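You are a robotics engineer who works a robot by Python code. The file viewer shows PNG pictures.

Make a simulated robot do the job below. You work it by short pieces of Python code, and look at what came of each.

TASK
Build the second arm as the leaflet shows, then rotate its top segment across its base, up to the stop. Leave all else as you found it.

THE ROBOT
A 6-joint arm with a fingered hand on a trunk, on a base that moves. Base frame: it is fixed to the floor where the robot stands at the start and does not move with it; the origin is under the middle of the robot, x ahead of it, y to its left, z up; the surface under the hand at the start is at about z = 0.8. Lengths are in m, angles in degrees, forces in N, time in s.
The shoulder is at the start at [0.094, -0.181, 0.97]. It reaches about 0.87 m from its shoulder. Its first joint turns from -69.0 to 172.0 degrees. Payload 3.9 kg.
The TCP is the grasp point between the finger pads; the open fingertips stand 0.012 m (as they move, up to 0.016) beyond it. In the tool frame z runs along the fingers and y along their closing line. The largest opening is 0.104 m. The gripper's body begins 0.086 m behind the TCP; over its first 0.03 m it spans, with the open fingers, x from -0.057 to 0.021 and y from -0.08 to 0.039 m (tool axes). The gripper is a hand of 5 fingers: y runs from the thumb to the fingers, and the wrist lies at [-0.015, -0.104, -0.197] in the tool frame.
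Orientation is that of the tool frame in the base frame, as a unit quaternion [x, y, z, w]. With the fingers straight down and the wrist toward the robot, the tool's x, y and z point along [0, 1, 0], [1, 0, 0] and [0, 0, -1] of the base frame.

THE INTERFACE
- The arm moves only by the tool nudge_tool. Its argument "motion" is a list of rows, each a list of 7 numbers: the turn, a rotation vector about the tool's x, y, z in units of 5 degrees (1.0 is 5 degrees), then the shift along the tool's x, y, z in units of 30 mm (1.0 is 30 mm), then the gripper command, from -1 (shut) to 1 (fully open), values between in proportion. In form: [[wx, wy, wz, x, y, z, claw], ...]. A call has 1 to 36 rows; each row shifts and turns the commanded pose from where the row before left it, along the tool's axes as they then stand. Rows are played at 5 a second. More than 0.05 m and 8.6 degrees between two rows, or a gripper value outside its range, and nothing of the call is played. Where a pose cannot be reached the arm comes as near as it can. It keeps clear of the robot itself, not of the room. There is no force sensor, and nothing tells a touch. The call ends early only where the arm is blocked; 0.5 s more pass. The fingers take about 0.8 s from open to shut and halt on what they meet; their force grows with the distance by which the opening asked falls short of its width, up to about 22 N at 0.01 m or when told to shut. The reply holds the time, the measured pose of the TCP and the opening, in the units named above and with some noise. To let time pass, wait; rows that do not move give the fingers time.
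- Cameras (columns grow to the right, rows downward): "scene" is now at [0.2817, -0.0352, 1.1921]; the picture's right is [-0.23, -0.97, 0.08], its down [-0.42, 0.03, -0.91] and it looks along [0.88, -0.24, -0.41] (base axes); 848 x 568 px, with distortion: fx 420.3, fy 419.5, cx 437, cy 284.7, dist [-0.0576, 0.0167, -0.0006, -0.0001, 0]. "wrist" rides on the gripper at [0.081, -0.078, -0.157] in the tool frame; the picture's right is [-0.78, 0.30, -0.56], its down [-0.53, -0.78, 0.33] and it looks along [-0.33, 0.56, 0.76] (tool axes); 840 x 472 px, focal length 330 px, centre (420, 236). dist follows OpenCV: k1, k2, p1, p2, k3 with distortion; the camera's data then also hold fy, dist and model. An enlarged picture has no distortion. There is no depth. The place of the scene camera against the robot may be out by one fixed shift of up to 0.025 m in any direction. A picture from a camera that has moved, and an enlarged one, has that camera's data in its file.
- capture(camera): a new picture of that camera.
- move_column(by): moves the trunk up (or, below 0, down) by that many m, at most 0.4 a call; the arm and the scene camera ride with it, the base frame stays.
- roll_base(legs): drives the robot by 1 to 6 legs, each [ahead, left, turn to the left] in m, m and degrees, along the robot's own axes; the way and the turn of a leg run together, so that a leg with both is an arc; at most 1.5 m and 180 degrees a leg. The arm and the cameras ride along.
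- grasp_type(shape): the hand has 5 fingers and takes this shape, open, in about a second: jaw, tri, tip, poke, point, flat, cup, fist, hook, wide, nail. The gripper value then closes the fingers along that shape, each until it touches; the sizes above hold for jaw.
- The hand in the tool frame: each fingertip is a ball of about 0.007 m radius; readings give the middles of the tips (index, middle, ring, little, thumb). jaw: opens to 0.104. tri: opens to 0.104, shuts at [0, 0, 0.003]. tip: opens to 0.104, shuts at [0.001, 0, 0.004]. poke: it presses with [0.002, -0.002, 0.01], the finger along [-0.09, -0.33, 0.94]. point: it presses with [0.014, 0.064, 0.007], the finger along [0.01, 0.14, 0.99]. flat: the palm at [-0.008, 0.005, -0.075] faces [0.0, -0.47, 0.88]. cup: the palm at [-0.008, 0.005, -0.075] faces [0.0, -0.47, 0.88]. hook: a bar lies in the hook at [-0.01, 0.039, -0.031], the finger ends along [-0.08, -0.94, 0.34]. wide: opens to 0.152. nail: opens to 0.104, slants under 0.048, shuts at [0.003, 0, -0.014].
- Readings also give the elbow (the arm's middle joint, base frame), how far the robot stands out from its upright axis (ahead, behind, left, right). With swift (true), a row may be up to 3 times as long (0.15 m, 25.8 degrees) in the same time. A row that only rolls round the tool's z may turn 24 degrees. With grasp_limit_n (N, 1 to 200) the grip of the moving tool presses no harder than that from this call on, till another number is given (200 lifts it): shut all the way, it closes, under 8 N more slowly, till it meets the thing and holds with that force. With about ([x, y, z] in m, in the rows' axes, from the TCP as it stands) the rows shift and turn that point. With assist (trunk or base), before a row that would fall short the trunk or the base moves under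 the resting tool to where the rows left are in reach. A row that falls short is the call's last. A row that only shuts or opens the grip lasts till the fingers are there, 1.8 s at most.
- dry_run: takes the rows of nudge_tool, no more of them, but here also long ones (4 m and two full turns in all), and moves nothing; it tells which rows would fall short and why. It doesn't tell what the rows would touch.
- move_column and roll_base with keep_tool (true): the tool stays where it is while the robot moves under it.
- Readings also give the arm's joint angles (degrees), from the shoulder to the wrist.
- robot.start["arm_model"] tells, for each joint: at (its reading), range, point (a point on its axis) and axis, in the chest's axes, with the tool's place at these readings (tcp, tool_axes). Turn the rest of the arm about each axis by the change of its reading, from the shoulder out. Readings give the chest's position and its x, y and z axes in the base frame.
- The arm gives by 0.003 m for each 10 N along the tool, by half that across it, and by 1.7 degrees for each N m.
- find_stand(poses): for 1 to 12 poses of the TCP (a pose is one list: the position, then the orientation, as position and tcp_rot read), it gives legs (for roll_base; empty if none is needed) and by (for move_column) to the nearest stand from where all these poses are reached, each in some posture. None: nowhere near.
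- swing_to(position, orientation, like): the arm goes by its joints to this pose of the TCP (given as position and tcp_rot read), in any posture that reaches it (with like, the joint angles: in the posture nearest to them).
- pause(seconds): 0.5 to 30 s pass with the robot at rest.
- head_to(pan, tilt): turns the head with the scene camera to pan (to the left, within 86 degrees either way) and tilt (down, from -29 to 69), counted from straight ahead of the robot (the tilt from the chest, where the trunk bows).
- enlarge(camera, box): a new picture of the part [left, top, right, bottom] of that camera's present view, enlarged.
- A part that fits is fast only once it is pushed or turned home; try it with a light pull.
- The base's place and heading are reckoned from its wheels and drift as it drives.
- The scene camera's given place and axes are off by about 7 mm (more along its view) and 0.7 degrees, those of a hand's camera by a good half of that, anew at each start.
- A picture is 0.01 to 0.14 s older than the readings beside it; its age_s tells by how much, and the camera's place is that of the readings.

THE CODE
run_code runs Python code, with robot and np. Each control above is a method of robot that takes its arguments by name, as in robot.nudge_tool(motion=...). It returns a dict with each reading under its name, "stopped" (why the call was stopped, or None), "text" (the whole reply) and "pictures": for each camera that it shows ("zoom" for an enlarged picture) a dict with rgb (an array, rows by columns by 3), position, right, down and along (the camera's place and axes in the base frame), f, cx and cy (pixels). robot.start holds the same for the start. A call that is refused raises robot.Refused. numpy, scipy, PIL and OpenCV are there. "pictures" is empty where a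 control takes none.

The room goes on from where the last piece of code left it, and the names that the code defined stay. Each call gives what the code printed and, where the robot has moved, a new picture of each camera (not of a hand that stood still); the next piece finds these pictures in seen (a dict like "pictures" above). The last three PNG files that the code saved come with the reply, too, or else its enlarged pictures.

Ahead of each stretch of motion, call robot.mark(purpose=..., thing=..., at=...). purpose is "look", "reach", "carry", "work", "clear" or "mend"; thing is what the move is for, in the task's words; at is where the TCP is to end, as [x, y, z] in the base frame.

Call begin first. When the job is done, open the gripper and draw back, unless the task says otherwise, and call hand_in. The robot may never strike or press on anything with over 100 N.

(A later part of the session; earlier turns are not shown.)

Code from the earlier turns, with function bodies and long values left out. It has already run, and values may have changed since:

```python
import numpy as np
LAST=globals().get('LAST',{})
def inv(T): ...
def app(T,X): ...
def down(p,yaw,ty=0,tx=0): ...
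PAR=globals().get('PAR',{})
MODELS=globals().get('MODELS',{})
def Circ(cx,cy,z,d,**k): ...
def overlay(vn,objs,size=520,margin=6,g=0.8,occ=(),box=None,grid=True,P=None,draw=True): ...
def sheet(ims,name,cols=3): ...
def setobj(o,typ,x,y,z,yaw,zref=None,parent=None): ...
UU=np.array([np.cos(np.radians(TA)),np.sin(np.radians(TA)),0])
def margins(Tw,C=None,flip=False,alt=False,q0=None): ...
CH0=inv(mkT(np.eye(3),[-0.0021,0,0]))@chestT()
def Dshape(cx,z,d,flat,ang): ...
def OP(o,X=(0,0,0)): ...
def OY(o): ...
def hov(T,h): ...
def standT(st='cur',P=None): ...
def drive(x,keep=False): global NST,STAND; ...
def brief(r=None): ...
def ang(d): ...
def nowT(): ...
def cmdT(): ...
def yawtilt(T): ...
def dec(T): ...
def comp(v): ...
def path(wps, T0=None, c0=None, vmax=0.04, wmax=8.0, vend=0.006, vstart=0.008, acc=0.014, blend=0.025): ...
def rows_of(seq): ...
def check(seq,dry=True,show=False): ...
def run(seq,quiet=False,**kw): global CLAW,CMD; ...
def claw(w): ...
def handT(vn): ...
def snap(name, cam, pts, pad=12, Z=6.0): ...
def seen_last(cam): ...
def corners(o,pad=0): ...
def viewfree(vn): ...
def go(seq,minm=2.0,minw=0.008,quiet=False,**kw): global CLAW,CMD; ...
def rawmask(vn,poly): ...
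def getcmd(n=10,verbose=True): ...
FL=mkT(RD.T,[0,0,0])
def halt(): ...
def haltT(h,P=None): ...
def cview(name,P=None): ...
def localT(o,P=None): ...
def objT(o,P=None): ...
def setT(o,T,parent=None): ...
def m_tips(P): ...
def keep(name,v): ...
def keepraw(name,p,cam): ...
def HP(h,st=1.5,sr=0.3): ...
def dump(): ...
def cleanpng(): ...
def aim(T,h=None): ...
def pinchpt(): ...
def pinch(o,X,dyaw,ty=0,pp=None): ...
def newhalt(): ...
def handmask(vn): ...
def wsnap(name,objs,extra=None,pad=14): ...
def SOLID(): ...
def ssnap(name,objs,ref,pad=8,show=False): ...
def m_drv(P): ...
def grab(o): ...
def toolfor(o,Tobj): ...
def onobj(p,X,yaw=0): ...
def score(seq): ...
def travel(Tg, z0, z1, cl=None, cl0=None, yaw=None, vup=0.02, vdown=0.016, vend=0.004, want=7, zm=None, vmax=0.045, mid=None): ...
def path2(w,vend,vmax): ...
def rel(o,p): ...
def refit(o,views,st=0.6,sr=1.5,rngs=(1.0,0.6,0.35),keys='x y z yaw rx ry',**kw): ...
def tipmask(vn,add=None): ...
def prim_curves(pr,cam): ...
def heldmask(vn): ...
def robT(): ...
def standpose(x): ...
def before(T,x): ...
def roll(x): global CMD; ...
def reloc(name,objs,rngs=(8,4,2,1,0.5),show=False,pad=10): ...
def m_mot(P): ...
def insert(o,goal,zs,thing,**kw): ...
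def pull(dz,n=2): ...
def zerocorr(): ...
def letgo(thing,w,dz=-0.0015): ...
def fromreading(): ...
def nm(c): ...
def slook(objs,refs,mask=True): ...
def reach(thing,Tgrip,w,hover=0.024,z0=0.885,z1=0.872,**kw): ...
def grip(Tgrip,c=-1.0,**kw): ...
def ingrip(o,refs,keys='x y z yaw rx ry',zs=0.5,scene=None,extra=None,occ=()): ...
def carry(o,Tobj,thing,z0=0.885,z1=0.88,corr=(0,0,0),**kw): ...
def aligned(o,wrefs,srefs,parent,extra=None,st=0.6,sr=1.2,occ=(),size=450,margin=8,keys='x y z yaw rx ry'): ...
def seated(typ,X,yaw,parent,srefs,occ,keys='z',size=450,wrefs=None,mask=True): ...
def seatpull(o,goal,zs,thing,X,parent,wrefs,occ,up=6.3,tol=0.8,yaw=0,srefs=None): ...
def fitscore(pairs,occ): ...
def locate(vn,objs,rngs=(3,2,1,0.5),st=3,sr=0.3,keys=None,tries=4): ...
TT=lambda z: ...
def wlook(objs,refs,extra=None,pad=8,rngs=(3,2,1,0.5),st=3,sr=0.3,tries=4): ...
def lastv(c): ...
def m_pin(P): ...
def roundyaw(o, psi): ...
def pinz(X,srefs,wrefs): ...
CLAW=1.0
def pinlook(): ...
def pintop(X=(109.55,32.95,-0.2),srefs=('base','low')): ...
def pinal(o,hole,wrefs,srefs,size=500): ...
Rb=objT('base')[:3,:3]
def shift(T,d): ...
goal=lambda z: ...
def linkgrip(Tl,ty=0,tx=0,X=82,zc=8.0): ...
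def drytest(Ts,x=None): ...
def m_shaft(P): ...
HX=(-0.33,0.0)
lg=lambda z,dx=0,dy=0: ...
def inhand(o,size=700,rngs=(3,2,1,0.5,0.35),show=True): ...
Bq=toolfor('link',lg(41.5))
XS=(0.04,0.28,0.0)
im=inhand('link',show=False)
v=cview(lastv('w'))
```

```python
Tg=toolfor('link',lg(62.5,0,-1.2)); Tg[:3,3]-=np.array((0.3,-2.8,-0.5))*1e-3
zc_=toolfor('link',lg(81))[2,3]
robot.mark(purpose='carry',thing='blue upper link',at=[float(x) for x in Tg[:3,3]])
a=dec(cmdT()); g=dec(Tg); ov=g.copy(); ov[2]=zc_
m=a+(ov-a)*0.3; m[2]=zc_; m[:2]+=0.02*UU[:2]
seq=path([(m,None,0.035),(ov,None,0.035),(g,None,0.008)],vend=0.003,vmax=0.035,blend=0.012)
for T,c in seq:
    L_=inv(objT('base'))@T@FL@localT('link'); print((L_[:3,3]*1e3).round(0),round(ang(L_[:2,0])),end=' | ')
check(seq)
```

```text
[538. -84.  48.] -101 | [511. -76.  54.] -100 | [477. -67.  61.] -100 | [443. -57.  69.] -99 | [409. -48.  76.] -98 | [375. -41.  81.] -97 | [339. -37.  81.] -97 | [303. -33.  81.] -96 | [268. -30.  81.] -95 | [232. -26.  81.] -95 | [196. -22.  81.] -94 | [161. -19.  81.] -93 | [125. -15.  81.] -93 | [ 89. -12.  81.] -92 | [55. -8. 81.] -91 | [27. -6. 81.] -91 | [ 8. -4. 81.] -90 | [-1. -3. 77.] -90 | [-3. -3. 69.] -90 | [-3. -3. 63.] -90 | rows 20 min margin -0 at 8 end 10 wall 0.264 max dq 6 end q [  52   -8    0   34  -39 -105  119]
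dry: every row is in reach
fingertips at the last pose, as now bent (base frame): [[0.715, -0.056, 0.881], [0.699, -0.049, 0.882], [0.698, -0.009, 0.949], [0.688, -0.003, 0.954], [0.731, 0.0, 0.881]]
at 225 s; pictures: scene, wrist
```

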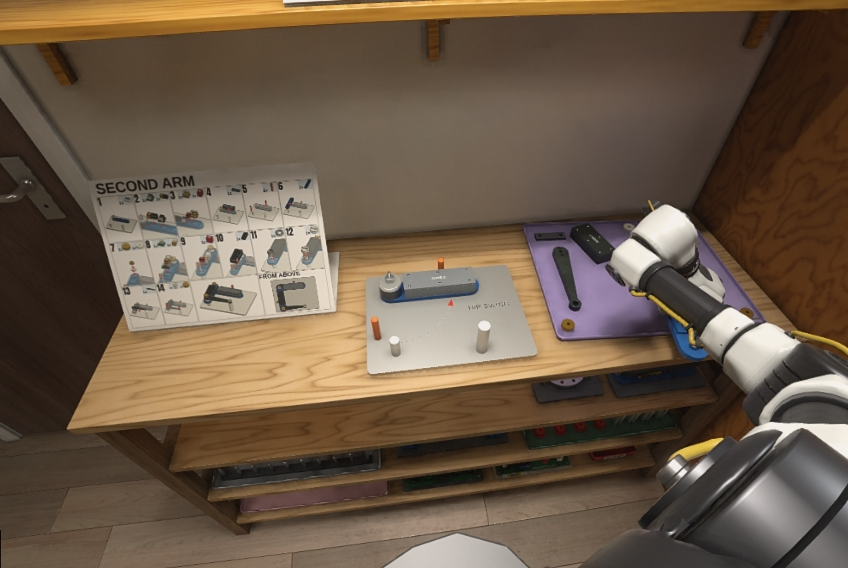

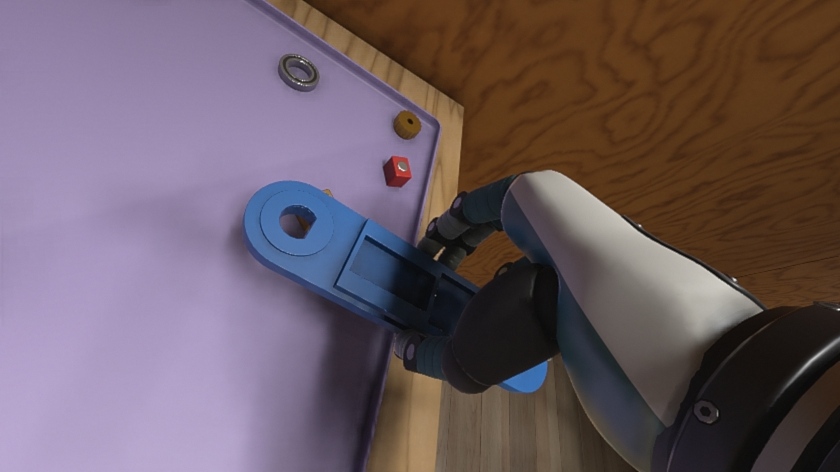

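```python
m=a+(ov-a)*0.38; m[2]=zc_; m[:2]+=0.065*UU[:2]; m[3]+=3
seq=path([(m,None,0.035),(ov,None,0.035),(g,None,0.006)],vend=0.003,vmax=0.035,blend=0.008)
for T,c in seq:
    L_=inv(objT('base'))@T@FL@localT('link'); print((L_[:3,3]*1e3).round(0),round(ang(L_[:2,0])),end=' | ')
go(seq)
vn=wlook(['link'],['grey','low','base','shaft','pin2'],pad=8,tries=3); heldmask(vn)
refit('link',[vn],st=1,sr=1,rngs=(1.2,0.7,0.35)); cview(vn); rel('link','base')
cleanpng(); sheet([overlay(vn,['link','shaft','grey','low','pin2'],size=1100,occ=['link','grey','hip'])],'m.png'); v=cview(vn)
```

```text
[540. -81.  47.] -101 | [514. -70.  51.] -100 | [483. -56.  57.] -99 | [452. -41.  62.] -98 | [420. -27.  67.] -97 | [389. -13.  73.] -96 | [357.   2.  78.] -94 | [325.  10.  81.] -94 | [291.   9.  81.] -93 | [257.   7.  81.] -93 | [223.   6.  81.] -93 | [189.   5.  81.] -92 | [154.   3.  81.] -92 | [120.   2.  81.] -91 | [86.  1. 81.] -91 | [54. -0. 81.] -91 | [28. -1. 81.] -90 | [10. -2. 81.] -90 | [-1. -3. 79.] -90 | [-3. -3. 74.] -90 | [-3. -3. 68.] -90 | [-3. -3. 63.] -90 | rows 22 min margin 5 at 12 end 10 wall 0.243 max dq 6 end q [  52   -8    0   34  -39 -105  119]
t 229.5 pos [720.9 -24.3 885.8] yaw -115.1 z-axis [ 0.005 -0.024 -1.   ] w 0.0403 q [50.7, -8.0, 0.0, 38.0, -39.1, -106.3, 117.2] stopped None
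   meas-cmd mm [-0.31 -1.28  1.31] deg(tool) [ 0.08 -0.3  -0.02]
H66.tx=-0.51(0.10) H66.ty=-1.46(0.08) H66.tz=-1.21(0.22) H66.rx=0.02(0.06) H66.ry=0.40(0.04) H66.rz=-0.03(0.03)
  res: w106/grey n203 m0.11 w106/low n102 m0.09 w106/base n144 m0.04 w106/pin2 n207 m0.07
link.x=-1.22(0.11) link.y=81.26(0.05) link.z=-12.59(0.18) link.yaw=-89.00(0.04) link.rx=-0.45(0.08) link.ry=0.92(0.21)
  res: w106/link n681 m0.06
link in base: xyz [-2.3  -2.16 61.89] yaw -89.34 lean x -0.42 y -0.30 deg
at 229 s; pictures: scene, wrist, m.png
```

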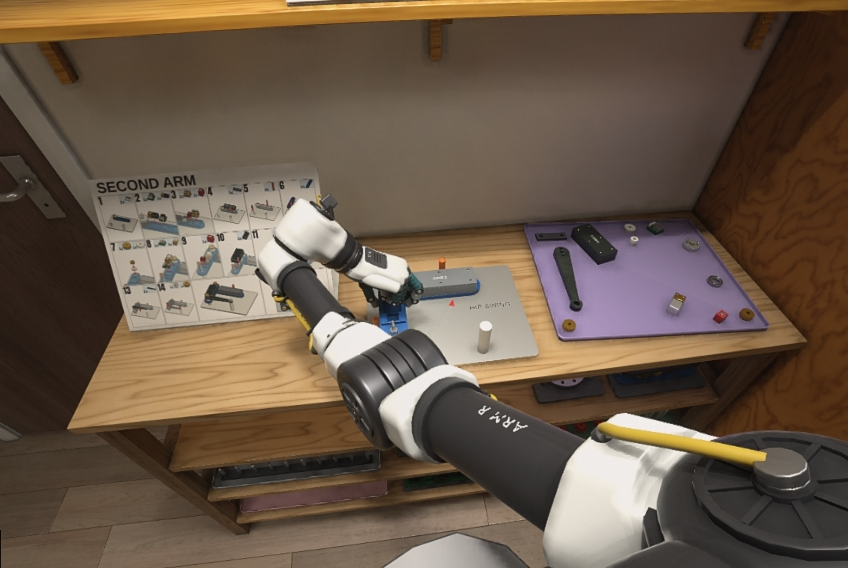

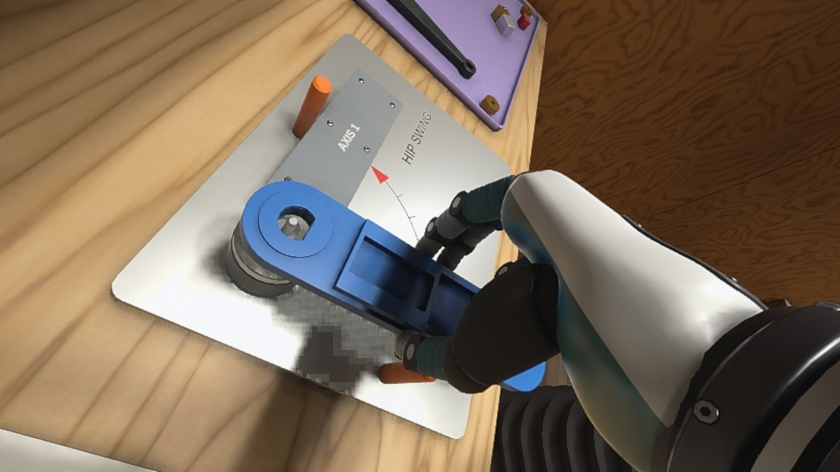

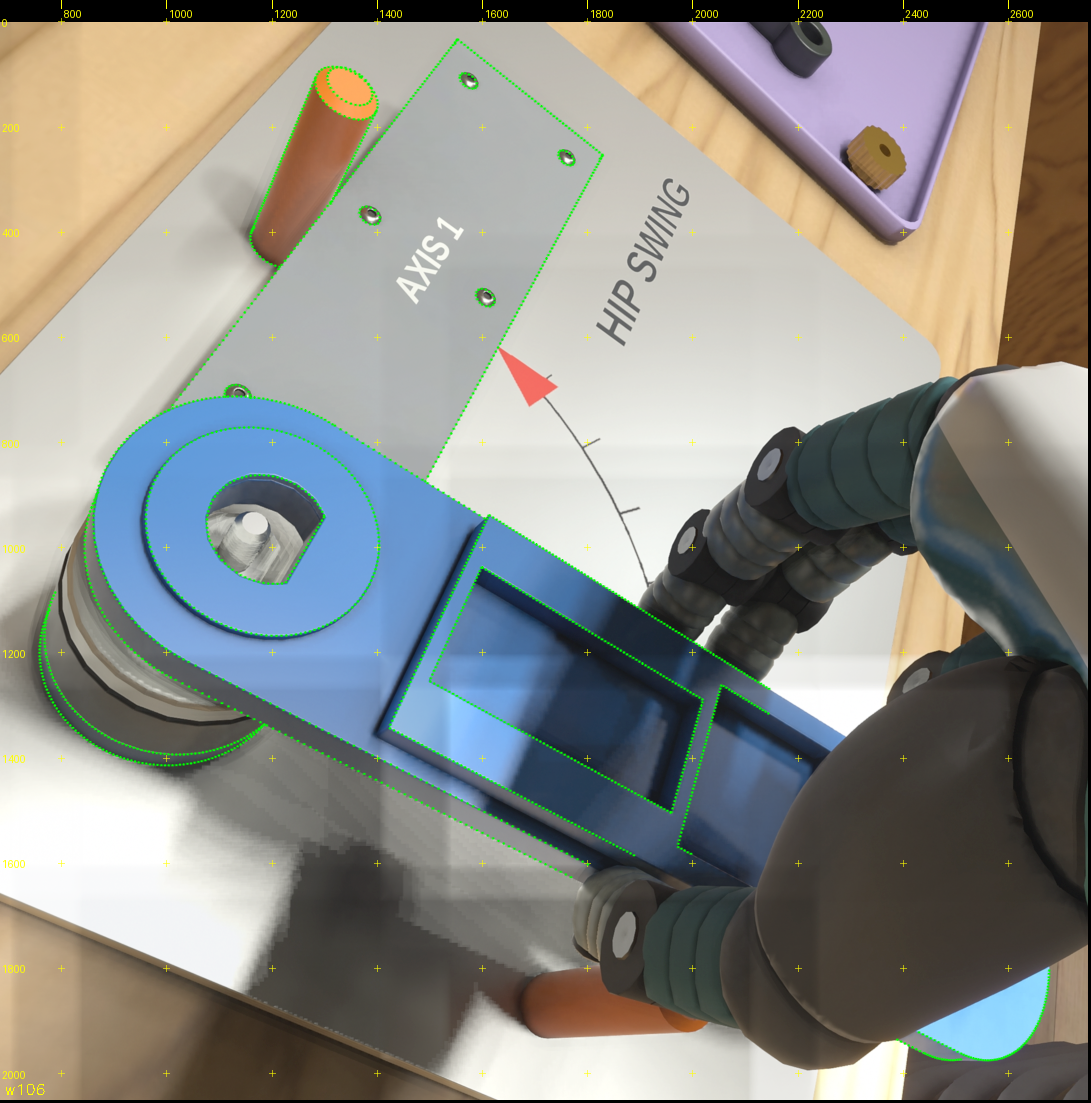

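```python
def m_studtop(P): return [Circ(0,0,P['b.h4'],4.2)]
MODELS['studtop']=m_studtop; setobj('studtop','studtop',HX[0],HX[1],0,0,parent='base')
im0=overlay('w106',['studtop'],size=400,margin=8); cview('w106')
Tg=aim(toolfor('link',lg(55.8)))
robot.mark(purpose='carry',thing='blue upper link',at=[float(x) for x in Tg[:3,3]])
go([(aim(toolfor('link',lg(60.5))),CLAW),(aim(toolfor('link',lg(58))),CLAW),(Tg,CLAW)])
def linkal():
    vn=wlook(['link'],['grey','low','base','pin2'],pad=8,tries=2); heldmask(vn)
    vs=slook(['link'],['base','grey','low','pin2']); cview(vn)
    refit('link',[vn,vs],st=1,sr=1,rngs=(1.2,0.7,0.35)); cview(vn); rel('link','base')
    ims=[overlay(vn,['studtop'],size=400,margin=12),overlay(vs,['link','pin1'],size=600,occ=['link'])]; cview(vn); return ims
cleanpng(); sheet([im0]+linkal(),'m.png',cols=3)
```

```text
rows 3 min margin 10 at 0 end 11 wall 0.259 max dq 3 end q [  52   -7    0   34  -37 -104  119]
t 230.5 pos [724.3 -26.6 878.6] yaw -115.6 z-axis [ 0.009 -0.016 -1.   ] w 0.0403 q [51.4, -7.5, 0.0, 36.1, -38.0, -105.2, 118.3] stopped None
   meas-cmd mm [ 1.54 -1.63 -0.22] deg(tool) [ 0.14  0.03 -0.2 ]
H67.tx=0.09(0.09) H67.ty=-1.57(0.07) H67.tz=-1.10(0.21) H67.rx=-0.03(0.06) H67.ry=0.07(0.04) H67.rz=0.11(0.03)
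  res: w107/grey n205 m0.10 w107/low n102 m0.08 w107/base n145 m0.03 w107/pin2 n209 m0.08
s108.tx=0.43(0.28) s108.ty=-0.10(0.32) s108.tz=-0.39(0.35) s108.rx=-0.01(0.02) s108.ry=0.02(0.02) s108.rz=-0.02(0.02)
  res: s108/base n341 m0.13 s108/grey n420 m0.19 s108/low n155 m0.11 s108/pin2 n150 m0.06
link.x=-1.02(0.09) link.y=81.33(0.04) link.z=-12.53(0.16) link.yaw=-89.14(0.04) link.rx=-0.44(0.07) link.ry=0.69(0.14)
  res: w107/link n680 m0.07 s108/link n409 m0.09
link in base: xyz [-0.51  0.72 56.42] yaw -90.01 lean x -0.13 y -0.33 deg
at 231 s; pictures: scene, wrist, m.png
```

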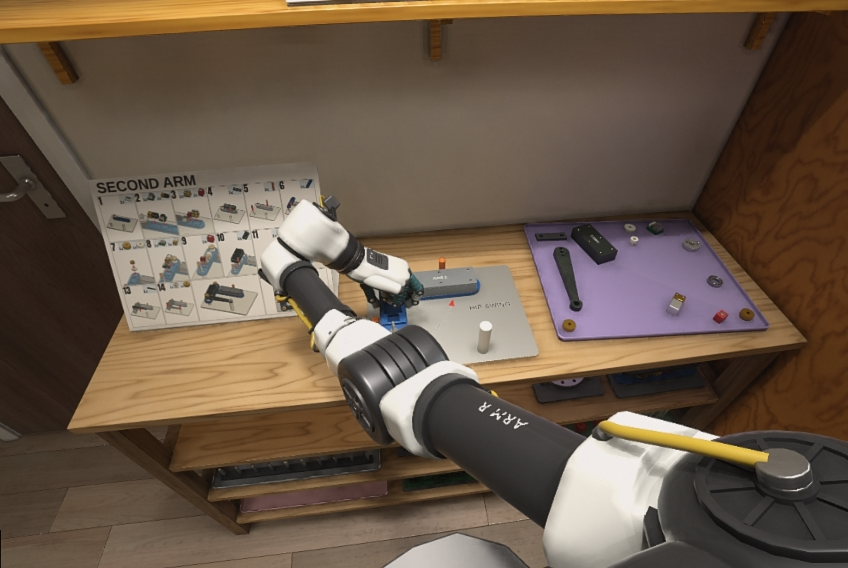

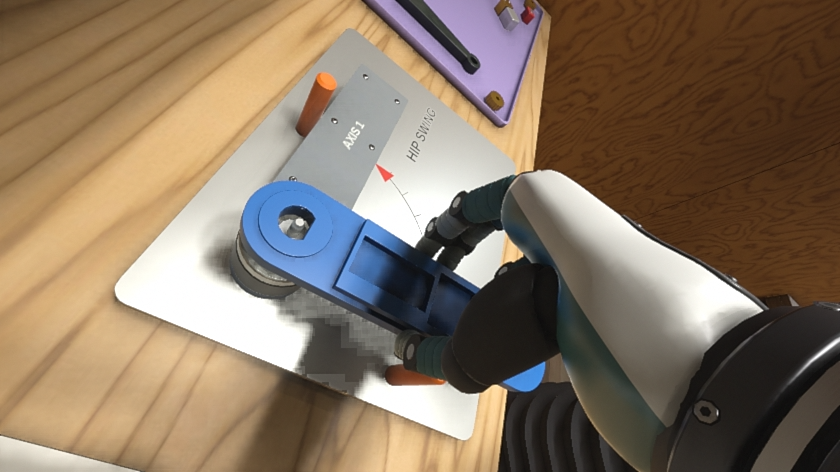

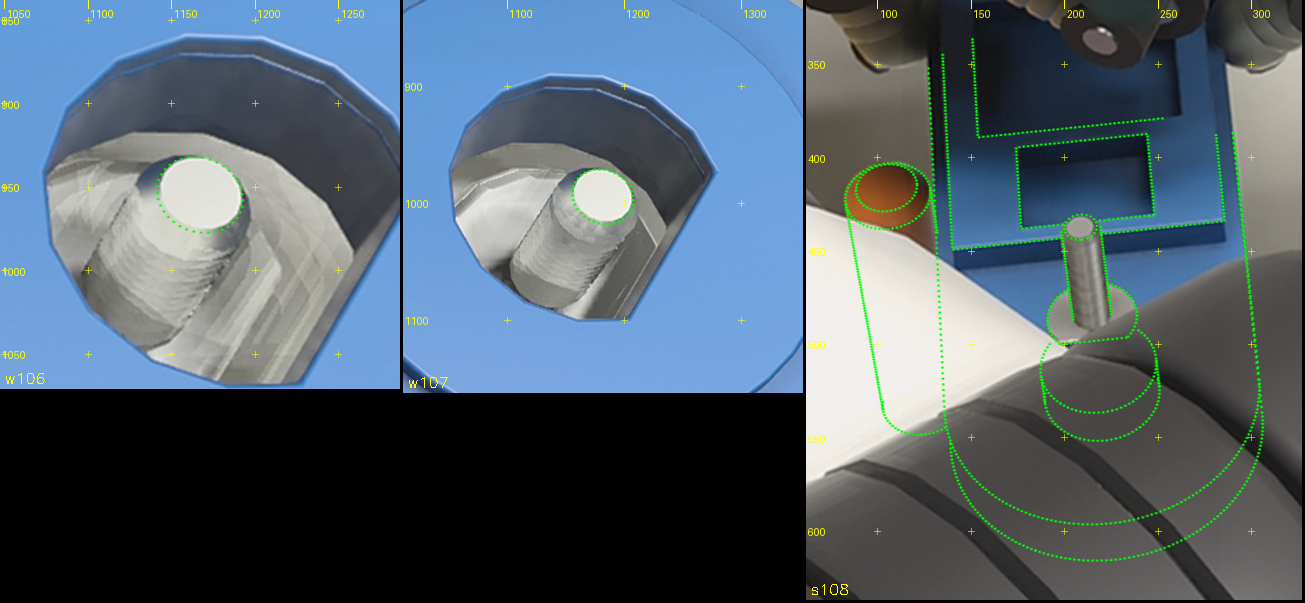

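```python
zp=insert('link',lg,[54.8,53.2,51.5,49,46,43.2,41.0],'blue upper link')
cleanpng(); sheet(linkal(),'m.png',cols=3)
```

```text
rows 7 min margin 11 at 0 end 11 wall 0.259 max dq 3 end q [  53   -7    0   30  -37 -102  121]
t 232.2 pos [722.1 -25.7 865.4] yaw -115.6 z-axis [ 0.002 -0.011 -1.   ] w 0.0403 q [52.2, -7.4, 0.0, 32.2, -37.0, -103.0, 119.9] stopped None
   meas-cmd mm [ 0.02 -0.81  1.53] deg(tool) [ 0.13 -0.14 -0.19]
by the readings the part is at z 43.22 (asked 41.0)
H68.tx=0.39(0.08) H68.ty=-1.16(0.06) H68.tz=0.65(0.19) H68.rx=0.03(0.05) H68.ry=0.27(0.04) H68.rz=0.09(0.03)
  res: w109/grey n241 m0.11 w109/low n96 m0.10 w109/base n167 m0.05 w109/pin2 n209 m0.07
s110.tx=0.59(0.28) s110.ty=-0.11(0.32) s110.tz=-0.47(0.35) s110.rx=-0.01(0.02) s110.ry=0.02(0.02) s110.rz=-0.03(0.02)
  res: s110/base n336 m0.14 s110/grey n403 m0.18 s110/low n148 m0.09 s110/pin2 n149 m0.08
link.x=-0.48(0.10) link.y=81.59(0.04) link.z=-11.85(0.16) link.yaw=-89.60(0.04) link.rx=-0.13(0.07) link.ry=1.00(0.18)
  res: w109/link n675 m0.06 s110/link n247 m0.12
link in base: xyz [-0.25  0.31 43.17] yaw -90.49 lean x 0.27 y -0.12 deg
at 232 s; pictures: scene, wrist, m.png
```

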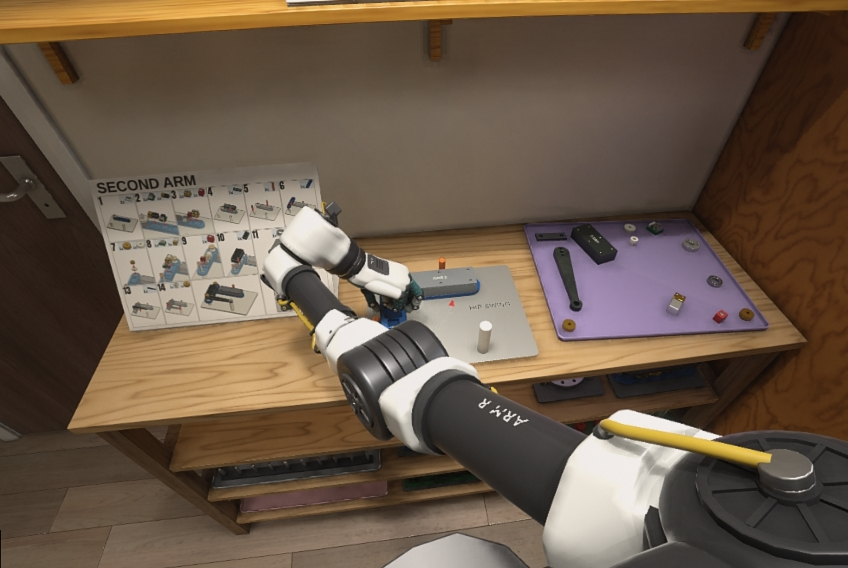

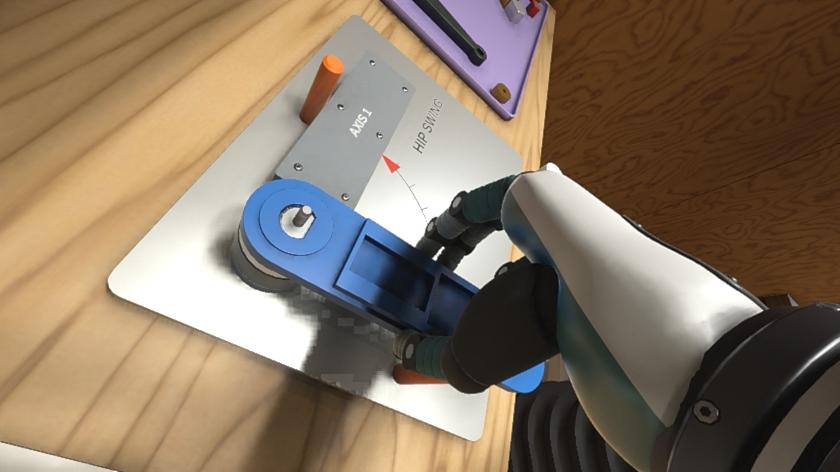

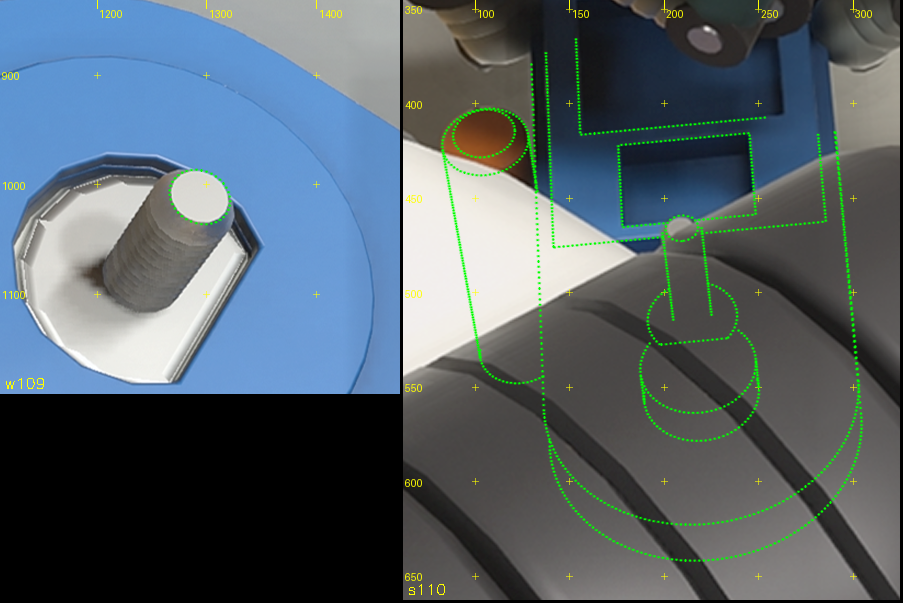

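```python
T0=cmdT(); p0=nowT()[:3,3]
robot.mark(purpose='work',thing='blue upper link',at=[float(x) for x in shift(T0,(0.6,0,-4.6))[:3,3]])
go([(shift(T0,(0.5,0,-1.7)),CLAW),(shift(T0,(0.6,0,-3.3)),CLAW),(shift(T0,(0.6,0,-4.6)),CLAW)])
print(Rb.T@(nowT()[:3,3]-p0)*1e3)
cleanpng(); sheet(linkal(),'m.png',cols=3)
```

```text
rows 3 min margin 11 at 0 end 11 wall 0.259 max dq 3 end q [  53   -7    0   29  -36 -101  121]
t 233.0 pos [723.4 -26.  863.5] yaw -115.6 z-axis [ 0.004 -0.011 -1.   ] w 0.0406 q [52.4, -7.2, 0.0, 31.4, -36.9, -102.5, 120.3] stopped None
   meas-cmd mm [ 1.57 -0.57  4.23] deg(tool) [ 0.15 -0.03 -0.19]
[-0.2721  1.3061 -1.9   ]
H69.tx=0.66(0.08) H69.ty=-1.32(0.06) H69.tz=3.80(0.19) H69.rx=-0.04(0.05) H69.ry=0.18(0.04) H69.rz=0.09(0.03)
  res: w111/grey n248 m0.10 w111/low n97 m0.09 w111/base n167 m0.05 w111/pin2 n209 m0.07
s112.tx=0.39(0.28) s112.ty=-0.03(0.32) s112.tz=-0.28(0.35) s112.rx=-0.01(0.02) s112.ry=0.01(0.02) s112.rz=-0.04(0.02)
  res: s112/base n337 m0.14 s112/grey n394 m0.18 s112/low n153 m0.12 s112/pin2 n149 m0.07
link.x=-0.93(0.10) link.y=81.26(0.04) link.z=-10.82(0.16) link.yaw=-89.31(0.04) link.rx=0.33(0.07) link.ry=1.03(0.19)
  res: w111/link n680 m0.06 s112/link n230 m0.14
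link in base: xyz [-0.08  0.31 42.88] yaw -90.18 lean x 0.27 y -0.67 deg
at 233 s; pictures: scene, wrist, m.png
```

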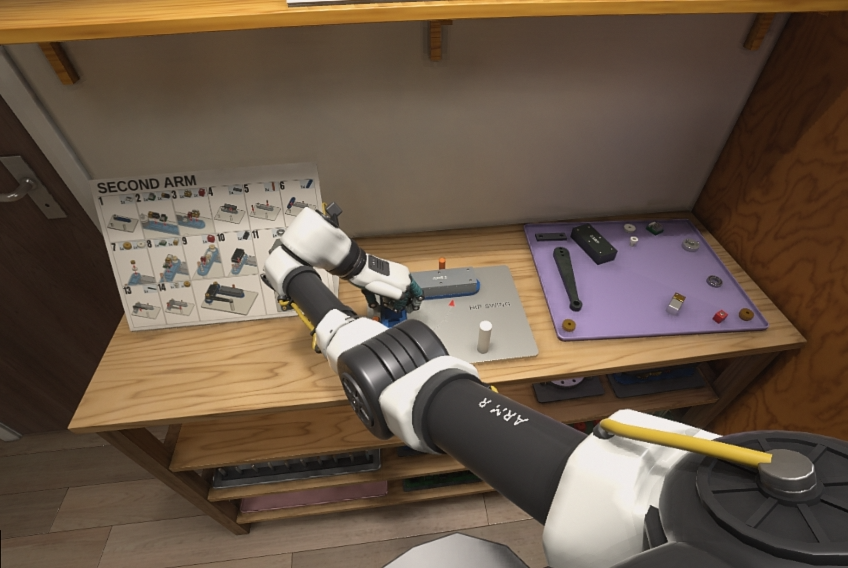

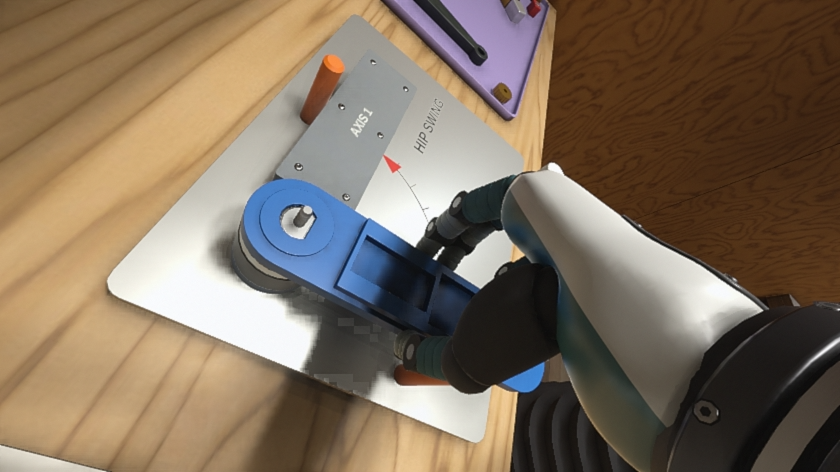

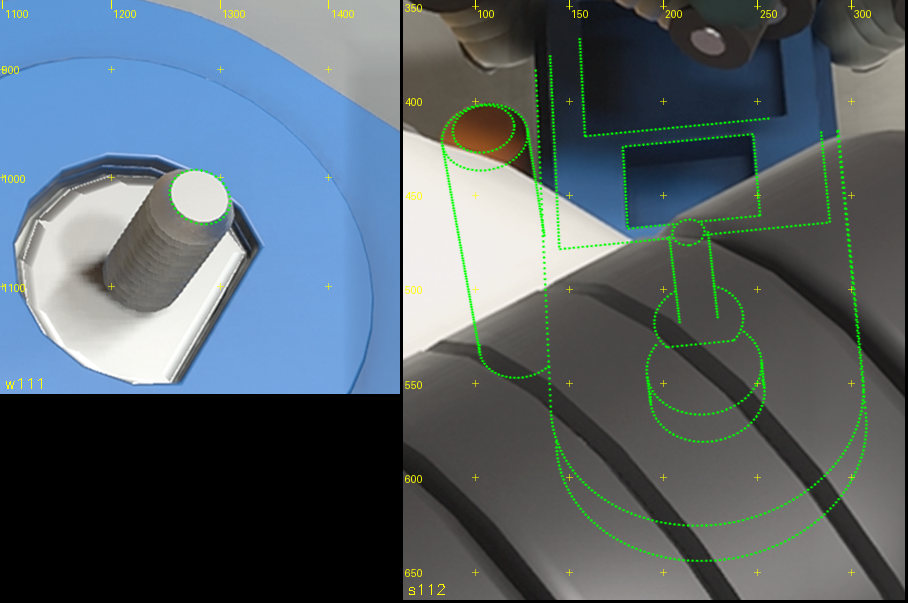

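```python
cleanpng()
def m_foot(P): return Dshape(0,P['ft.z'],17.7,P['ft.flat'],-90)
MODELS['foot']=m_foot; setobj('foot','foot',HX[0],0,0,0,parent='base'); PAR['ft.flat']=5.5
ims=[]
for z in (41.5,42.7):
    PAR['ft.z']=z
    ims+=[overlay(v,['foot'],size=400,margin=9) for v in ('w74','w30','s89','w60')]
sheet(ims,'m.png',cols=4); v=cview('w111')
```

```text
at 233 s; pictures: m.png
```

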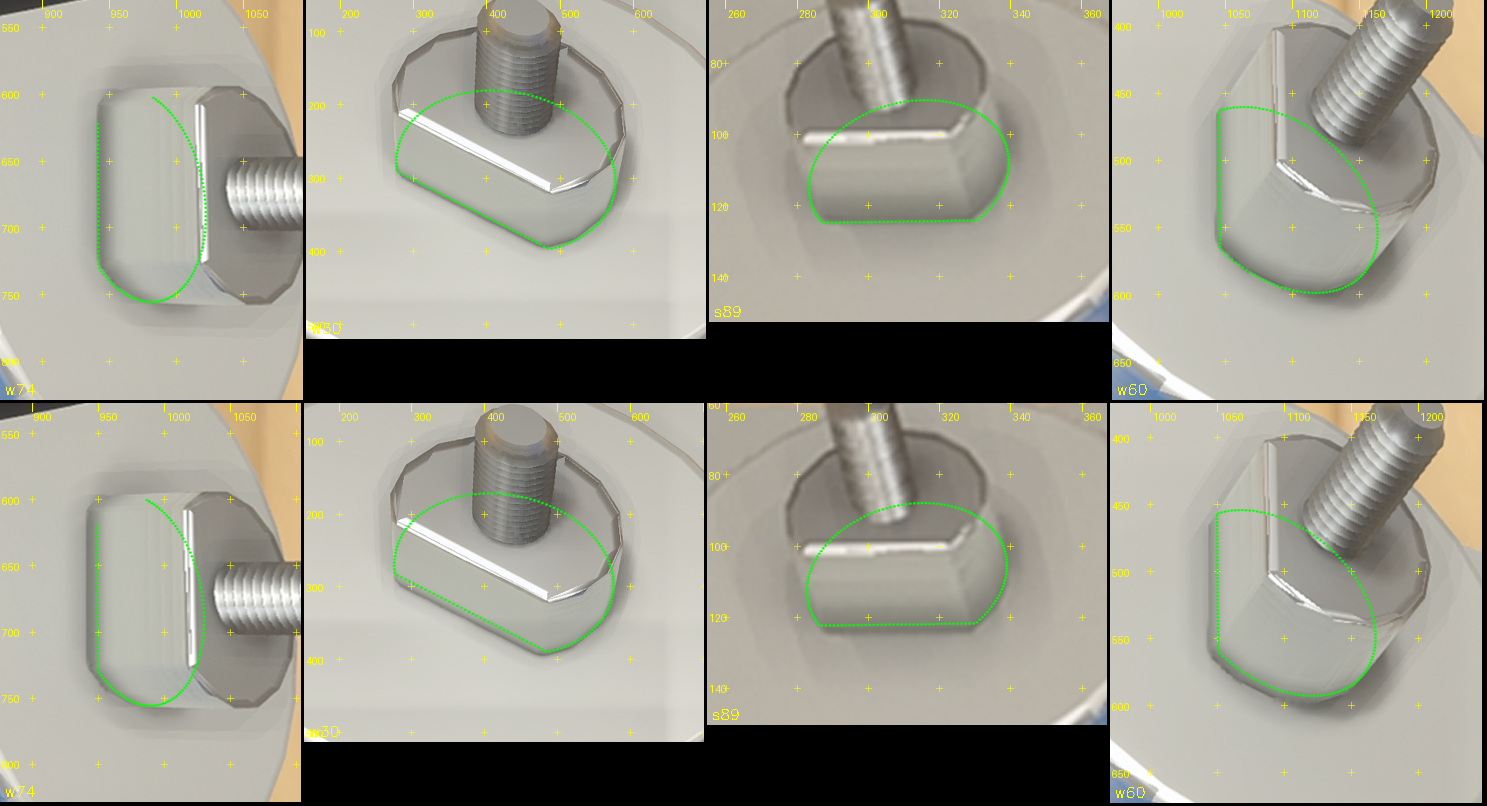

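```python
T0=cmdT(); p0=nowT()[:3,3]
go([(shift(T0,(0,-0.4,-1.6)),CLAW),(shift(T0,(0,-0.8,-3.2)),CLAW),(shift(T0,(0,-0.8,-3.2)),CLAW)])
print(Rb.T@(nowT()[:3,3]-p0)*1e3)
cleanpng(); sheet(linkal(),'m.png',cols=3)
Lk=inv(objT('link'))@objT('TIPS'); print((app(Lk,np.array(LAST['fingertips']))*1e3).round(1)[[0,1,4]].tolist())
```

```text
rows 3 min margin 11 at 2 end 11 wall 0.259 max dq 4 end q [  53   -7    0   28  -36 -100  122]
t 233.7 pos [723.2 -25.9 863. ] yaw -115.7 z-axis [ 0.007 -0.014 -1.   ] w 0.0406 q [52.5, -7.2, 0.0, 31.1, -36.9, -102.2, 120.5] stopped None
   meas-cmd mm [ 2.1  -0.81  6.93] deg(tool) [ 0.09  0.22 -0.08]
[-0.007  -0.2235 -0.5   ]
H70.tx=1.21(0.08) H70.ty=-1.60(0.06) H70.tz=6.53(0.19) H70.rx=-0.10(0.05) H70.ry=-0.01(0.04) H70.rz=0.05(0.03)
  res: w113/grey n241 m0.11 w113/low n95 m0.09 w113/base n168 m0.05 w113/pin2 n207 m0.07
s114.tx=0.45(0.28) s114.ty=-0.09(0.32) s114.tz=-0.40(0.35) s114.rx=-0.01(0.02) s114.ry=0.02(0.02) s114.rz=-0.02(0.02)
  res: s114/base n327 m0.14 s114/grey n398 m0.19 s114/low n153 m0.08 s114/pin2 n150 m0.07
link.x=-1.23(0.10) link.y=81.12(0.04) link.z=-11.38(0.16) link.yaw=-89.16(0.04) link.rx=-0.43(0.07) link.ry=1.07(0.19)
  res: w113/link n676 m0.06 s114/link n226 m0.14
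link in base: xyz [-0.31  0.03 42.13] yaw -90.08 lean x 0.35 y -0.13 deg
[[72.6, 28.7, 7.4], [90.9, 28.9, 8.5], [80.6, -28.4, 7.1]]
at 234 s; pictures: scene, wrist, m.png
```

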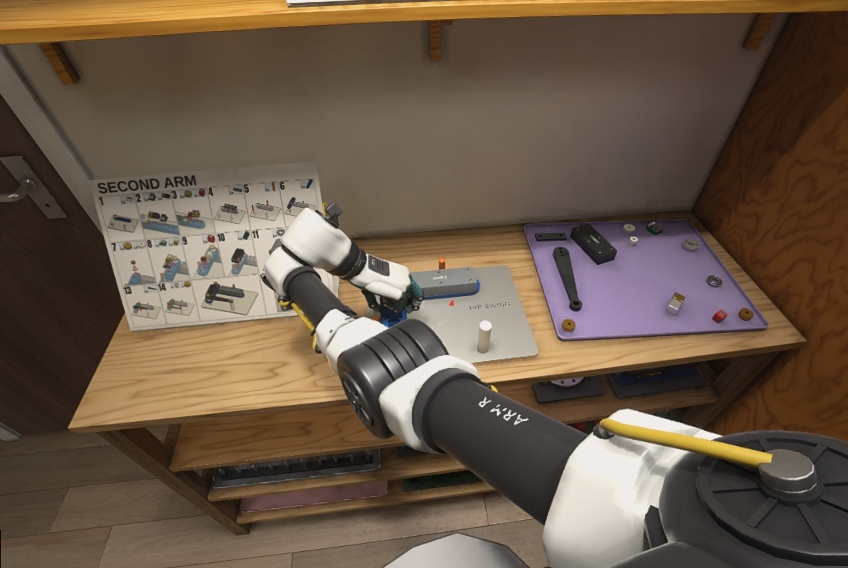

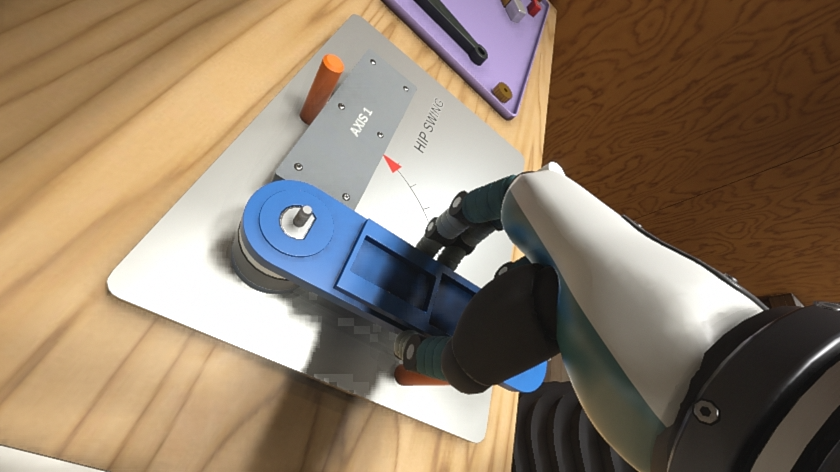

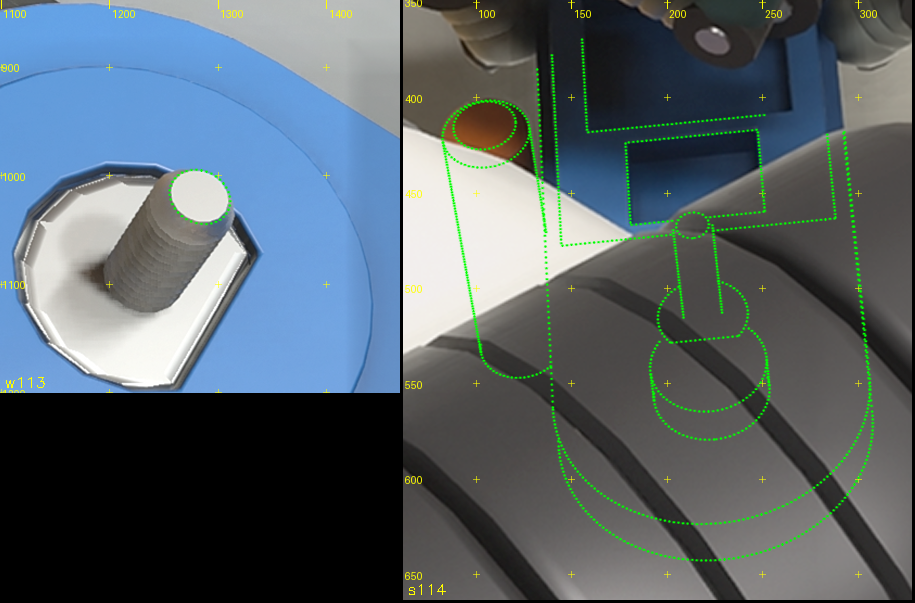

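```python
T0=cmdT(); p0=nowT()[:3,3]
go([(shift(T0,(0,0.4,4.5)),CLAW),(shift(T0,(0,0.8,9.3)),CLAW),(shift(T0,(0,0.8,9.3)),CLAW)])
print(Rb.T@(nowT()[:3,3]-p0)*1e3)
cleanpng(); sheet(linkal(),'m.png',cols=3)
```

```text
rows 3 min margin 11 at 0 end 11 wall 0.259 max dq 4 end q [  54   -7    0   28  -36 -101  121]
t 234.4 pos [722.9 -25.7 864.4] yaw -115.7 z-axis [-0.   -0.01 -1.  ] w 0.0402 q [52.1, -7.3, 0.0, 32.4, -36.9, -103.1, 119.7] stopped None
   meas-cmd mm [ 1.07 -0.27 -0.97] deg(tool) [ 0.1  -0.25 -0.08]
[-0.0559 -0.3562  1.4   ]
H71.tx=0.39(0.08) H71.ty=-1.41(0.06) H71.tz=-1.78(0.19) H71.rx=0.13(0.05) H71.ry=0.36(0.04) H71.rz=0.09(0.03)
  res: w115/grey n252 m0.12 w115/low n95 m0.09 w115/base n165 m0.06 w115/pin2 n209 m0.07
s116.tx=0.33(0.28) s116.ty=-0.07(0.32) s116.tz=-0.39(0.34) s116.rx=-0.00(0.02) s116.ry=0.02(0.02) s116.rz=-0.01(0.02)
  res: s116/base n336 m0.14 s116/grey n390 m0.17 s116/low n152 m0.11 s116/pin2 n149 m0.07
link.x=-1.39(0.10) link.y=81.25(0.04) link.z=-11.76(0.16) link.yaw=-89.10(0.04) link.rx=-0.02(0.07) link.ry=1.00(0.19)
  res: w115/link n675 m0.06 s116/link n251 m0.11
link in base: xyz [-0.35  0.06 42.12] yaw -89.98 lean x 0.33 y -0.09 deg
at 234 s; pictures: scene, wrist, m.png
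```

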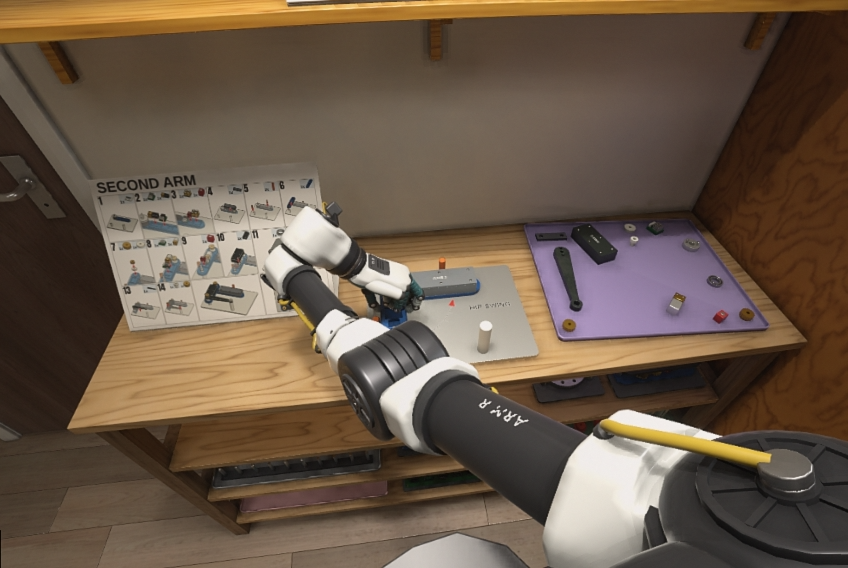

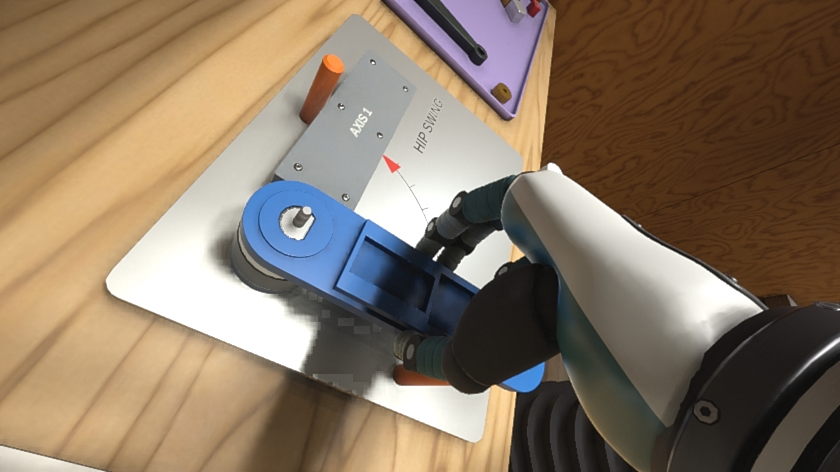

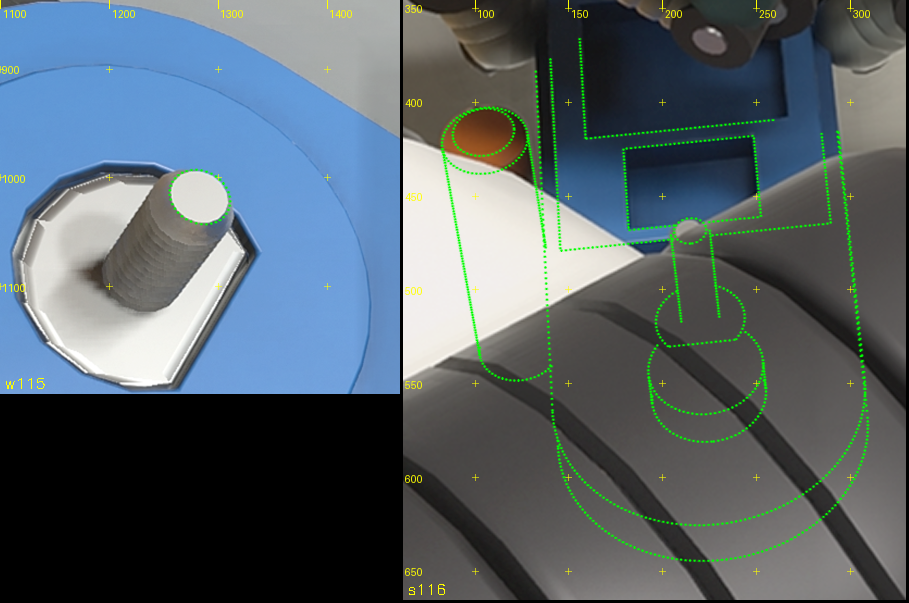

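```python
setobj('link','link',-0.33,0.03,42.0,-90,parent='base'); dump()
def L_(X,Y,Z): return OP('link',(X,Y,Z))
PS=np.arange(-130,131,10)
def table(x,pts,ty=0):
    C=standpose(x)@CH0
    print('psi   ',' '.join('%4d'%p for p in PS))
    for n,p in pts:
        q,m,wall,E,W=margins(np.array([down(p+[0,0,h],ps,ty) for ps in PS for h in (0,0.04)]),C); s=np.minimum(m,wall*700).reshape(-1,2).min(1)
        print('%-6s'%n,' '.join('%4d'%v if v>-9 else '   .' for v in s))
pts=[('wash',OP('wash',(0,0,8))),('nutL',OP('nutL',(0,0,12))),('nutR',OP('nutR',(0,0,12))),('drvF',OP('drvF',(0,0,14))),('mot2',OP('mot2',(0,0,16))),('red2',OP('red2',(0,0,14))),('black',OP('black',(0,0,22))),('bear',OP('bear',(0,0,8))),('hub',OP('hub',(0,0,11))),('arm',OP('arm',(60,0,11))),('bush',OP('bush',(0,0,18))),
     ('hip',L_(0,0,24)),('p1',L_(57,0,26)),('p2',L_(99,0,24)),('p3',L_(125,0,24)),('elb',L_(162.6,0,25)),('armm',L_(162.6,60,42)),('ring',L_(162.6,160,50))]
for x in [(0.16,0.064,18),(0.16,0.196,-3),(0.123,0.104,6.7)]:
    print(x); table(x,pts)
```

```text
120  130
wash      .    .    .    .   11   23   28   26   22   17   14   12    .    .    .    .    .    .    .    .    .    .    .    .    .    .    .
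nutL      .    .    .    .   -3    2    8   15   13   11    3    .    .    .    .    .    .    .    .    .    .    .    .    .    .    8   21
nutR      .    .    .    .    .    .    .    .    .    .    .    .    .    .    .    .    .    .    .    .    .    .    .    .    .   -4    .
drvF      .    .    .    .    .   11   17   15   11    9    1    .    .    .    .    .    .    .    .    .    .    .    .    .    .    .    .
mot2      .    .    .    .    .    .    .    .    .    .    .    .    .    .    .    .    .    .    .    .    .    .    .    .    .    .    .
red2      .    .    .    .    .    .    .    .    .    .    .    .    .    .    .    .    .    .    .    .    .    .    .    .    .    .    .
black     7    9   12   17   22   29   27   12    .    .    .    .    .    .    .   -3    9   15    6    .    .    .    .    .    .    .    .
bear      .    .    .    .    .    .    .    .    .    .    .    .    .    .    .    .    .    .    .    .    .    .    .    .    .    .    .
hub       .    .   10    0    .    .    .    .    .    .    .    .    .    .    .    .    .    .    .    .    .    .    .    .    .    .    .
arm      -8   -5   -1    3    8   14   21   29   21   -6    .    .    .    .    .    .    .    .    .    8   20   26   28   18   10    2   -2
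bush     11   19   24   24   15    .    .    .    .    .    .    .    .    .    .    8    .    .    .    .    .    .    .    .    .    .    .
hip       .    .    .    6    8    8    8    8    8    8    9   11   13   15   18   20   23   26   28   26   22   19   15   11    8   -8    .
p1       -7   -7   -5   -2    1    2    2    1    1    1    2    3    5    7   10   14   17   20   23   21   18   15   11    6    2   -1   -5
p2        .    .    .   -5    0   -2   -3   -3   -4   -4   -4   -3   -1    0    3    7   11   15   18   18   16   12    8    4    0   -4   -8
p3        .    .    .   -6   -4   -5   -6   -7   -8   -8   -8   -7   -6   -4   -1    2    6   10   14   16   14   10    7    2   -1   -6    .
elb       .    .    .   -7   -8    .    .    .    .    .    .    .    .    .    .   -5   -1    3    7   11   11    7    4    0   -4   -8    .
armm      .    .    .    .   -6   -8    .    .    .    .    .    .    .   -7   -3    1    7   13   13   12   10    8    5    0   -4    .    .
ring      .    .    .    .   -5    0   -2   -3   -3   -3   -1    1    6    5    3    1    1    2    3    5    8   11   14   18   13    4   -5
(0.16, 0.196, -3)
psi    -130 -120 -110 -100  -90  -80  -70  -60  -50  -40  -30  -20  -10    0   10   20   30   40   50   60   70   80   90  100  110  120  130
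wash      .    .    .    .    .    .    .    .    .    .    .    .    .    .    .    .    .    .    .    .    .    .    .    .    .    .    .
nutL      .   -6    0    4    9   15   20   22   20   19   16    .    .    .    .    .    .    .   -4   15   26   33   23   13    5   -3    .
nutR      .    .    .    .    .    .    .    .    .    .    .    .   -5    .    .    .    .    .    .    .    .    .    .    .    .    .    .
drvF      .    .    .    .    .    .    .    .    .    .    .    .    .    .    .    .    .    .    .    .    .    .    .    .    .    .    .
mot2     14   15    .    .    .    .    .    .    .    .    .    .    .    .    .    .   -5   10   10   -8    .    .    .    .    .    .    .
red2      .    .    .    .    .    .    .    .    .    .    .    .    .    .    .    .    0    .    .    .    .    .    .    .    .    .    .
black     .    .    .   17   35   43   46   50   54   52   45   38   28    9    .    .    .    .    .    .    .    .    .    .    .    .    .
bear      .   11   24   27   24   18   12    7    5   10    6    .    .    .    .    .    .    .    .    .    .    .    .    .    .    .    .
hub       .    .    .    .    .    .    .    .    .    .    .    .    .    .    .    .    .    .    .    .    .    .    .    .    .    .    .
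arm       8   11   14   18   22   27   32   37   42   48   49   49   51   53   51   49   45   38   27    9    .    .    .    .    .    .    .
bush      .    .    .    .    .    .    7   13   10   -3    .    .    .    .    .    .    .    .    .    .    .    .    .    .    .    .    .
hip       .   -8    0   -1   -2   -2   -3   -3   -3   -2   -1    0    2    5    8   10   13   16   17   18   14   11    8    6    .    .    .
p1       -6   -4   -5   -6   -7   -8    .    .    .    .   -8   -7   -4   -1    1    5    8   11   14   12    8    5    1   -2   -6   -8    .
p2        .   -8    .    .    .    .    .    .    .    .    .    .    .   -8   -4    0    3    6   10    9    5    1   -2   -6    .    .    .
p3        .    .    .    .    .    .    .    .    .    .    .    .    .    .    .   -4    0    3    6    7    3    0   -4    .    .    .    .
elb       .    .    .    .    .    .    .    .    .    .    .    .    .    .    .    .   -7   -2    1    3    0   -4   -8    .    .    .    .
armm      .    .    .    .    .    .    .    .    .    .    .    .    .    .   -5    0    6    7    5    2    0   -4    .    .    .    .    .
ring      .    .   -3   -4   -5   -7   -7   -7   -6   -3    0    6    6    5    4    4    5    7   10   13   16   14    5   -2    .    .    .
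(0.123, 0.104, 6.7)
psi    -130 -120 -110 -100  -90  -80  -70  -60  -50  -40  -30  -20  -10    0   10   20   30   40   50   60   70   80   90  100  110  120  130
wash      .    .    .    .    .    .    .    .    .    .    .    .    .    .    .    .    .    .    .    .    .    .    .    .    .    .    .
nutL      .    .   -5    0    4    9   15   20   22   20   19   19   11    .    .    .    .    .    .    4   20   31   32   21   12    3   -4
nutR      .    .    .    .    .    .    .    .    .    .    .    .    .    .    .    .    .    .    .    .    .    .    .    .    .    .    .
drvF      .    .    .    .    .    .    .    .    .    .    .    .    .    .    .    .    .    .    .    .    .    .    .    .    .    .    .
mot2     10    .    .    .    .    .    .    .    .    .    .    .    .    .    .    .    .    .    .   -6    8   13   12    8    4    1   -2
red2      .    .    .    .    .    .    .    .    .    .    .    .    .    .    .    .    .    .    .    .    2   -2    .    .    .    .   -6
black     .    .    .   19   34   37   41   45   50   55   52   45   39   31   19    .    .    .    .    .    .    .    .    .    .    .    .
bear     22   20   11    .    .    .    .    .    .    .    .    .    .   -3    .    .    .    .    .    .    .    .    .    .    .    .    .
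hub       .    .    .    .    .    .    .    .    .    .    .    .    .    .    .    .    .    .    .    .    .    .    .    .    .    .    .
arm       5    7   10   14   18   22   27   32   38   44   48   48   48   50   48   47   45   43   37   27   10    .    .    .    .    .    .
bush      .    .    .   -5   11   26   35   38   37   32   26   17    .    .    .    .    .    .    .    .    .    .    .    .    .    .    .
hip       .    .    .    .    .    3    3    3    3    3    4    6    7    9   12   14   17   19   20   22   22   20   -5    .    .    .    .
p1        .    .   -3    0    0   -1   -2   -2   -2   -2   -1    0    1    3    6    9   12   14   17   18   17   14   11    8    5   -5    .
p2        .   -3   -2   -3   -5   -6   -6   -7   -7   -7   -7   -6   -4   -2    0    3    7   10   13   15   14   10    6    3    0   -3   -5
p3        .   -7   -5   -6   -7    .    .    .    .    .    .    .   -8   -6   -3    0    3    6    9   12   12    8    4    0   -3   -6    .
elb       .    .    .    .    .    .    .    .    .    .    .    .    .    .    .   -6   -3    0    4    7    9    5    1   -2   -6    .    .
armm      .    .   -8   -8    .    .    .    .    .    .    .    .    .   -7   -3    1    6   10   10    8    5    2   -2   -6    .    .    .
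ring      .    .    .   -4   -1   -2   -3   -4   -3   -2    0    3    8   13   11   11   11   12   14   17   18   13    7    0   -6    .    .
at 234 s; pictures: none, as the robot has not moved
```

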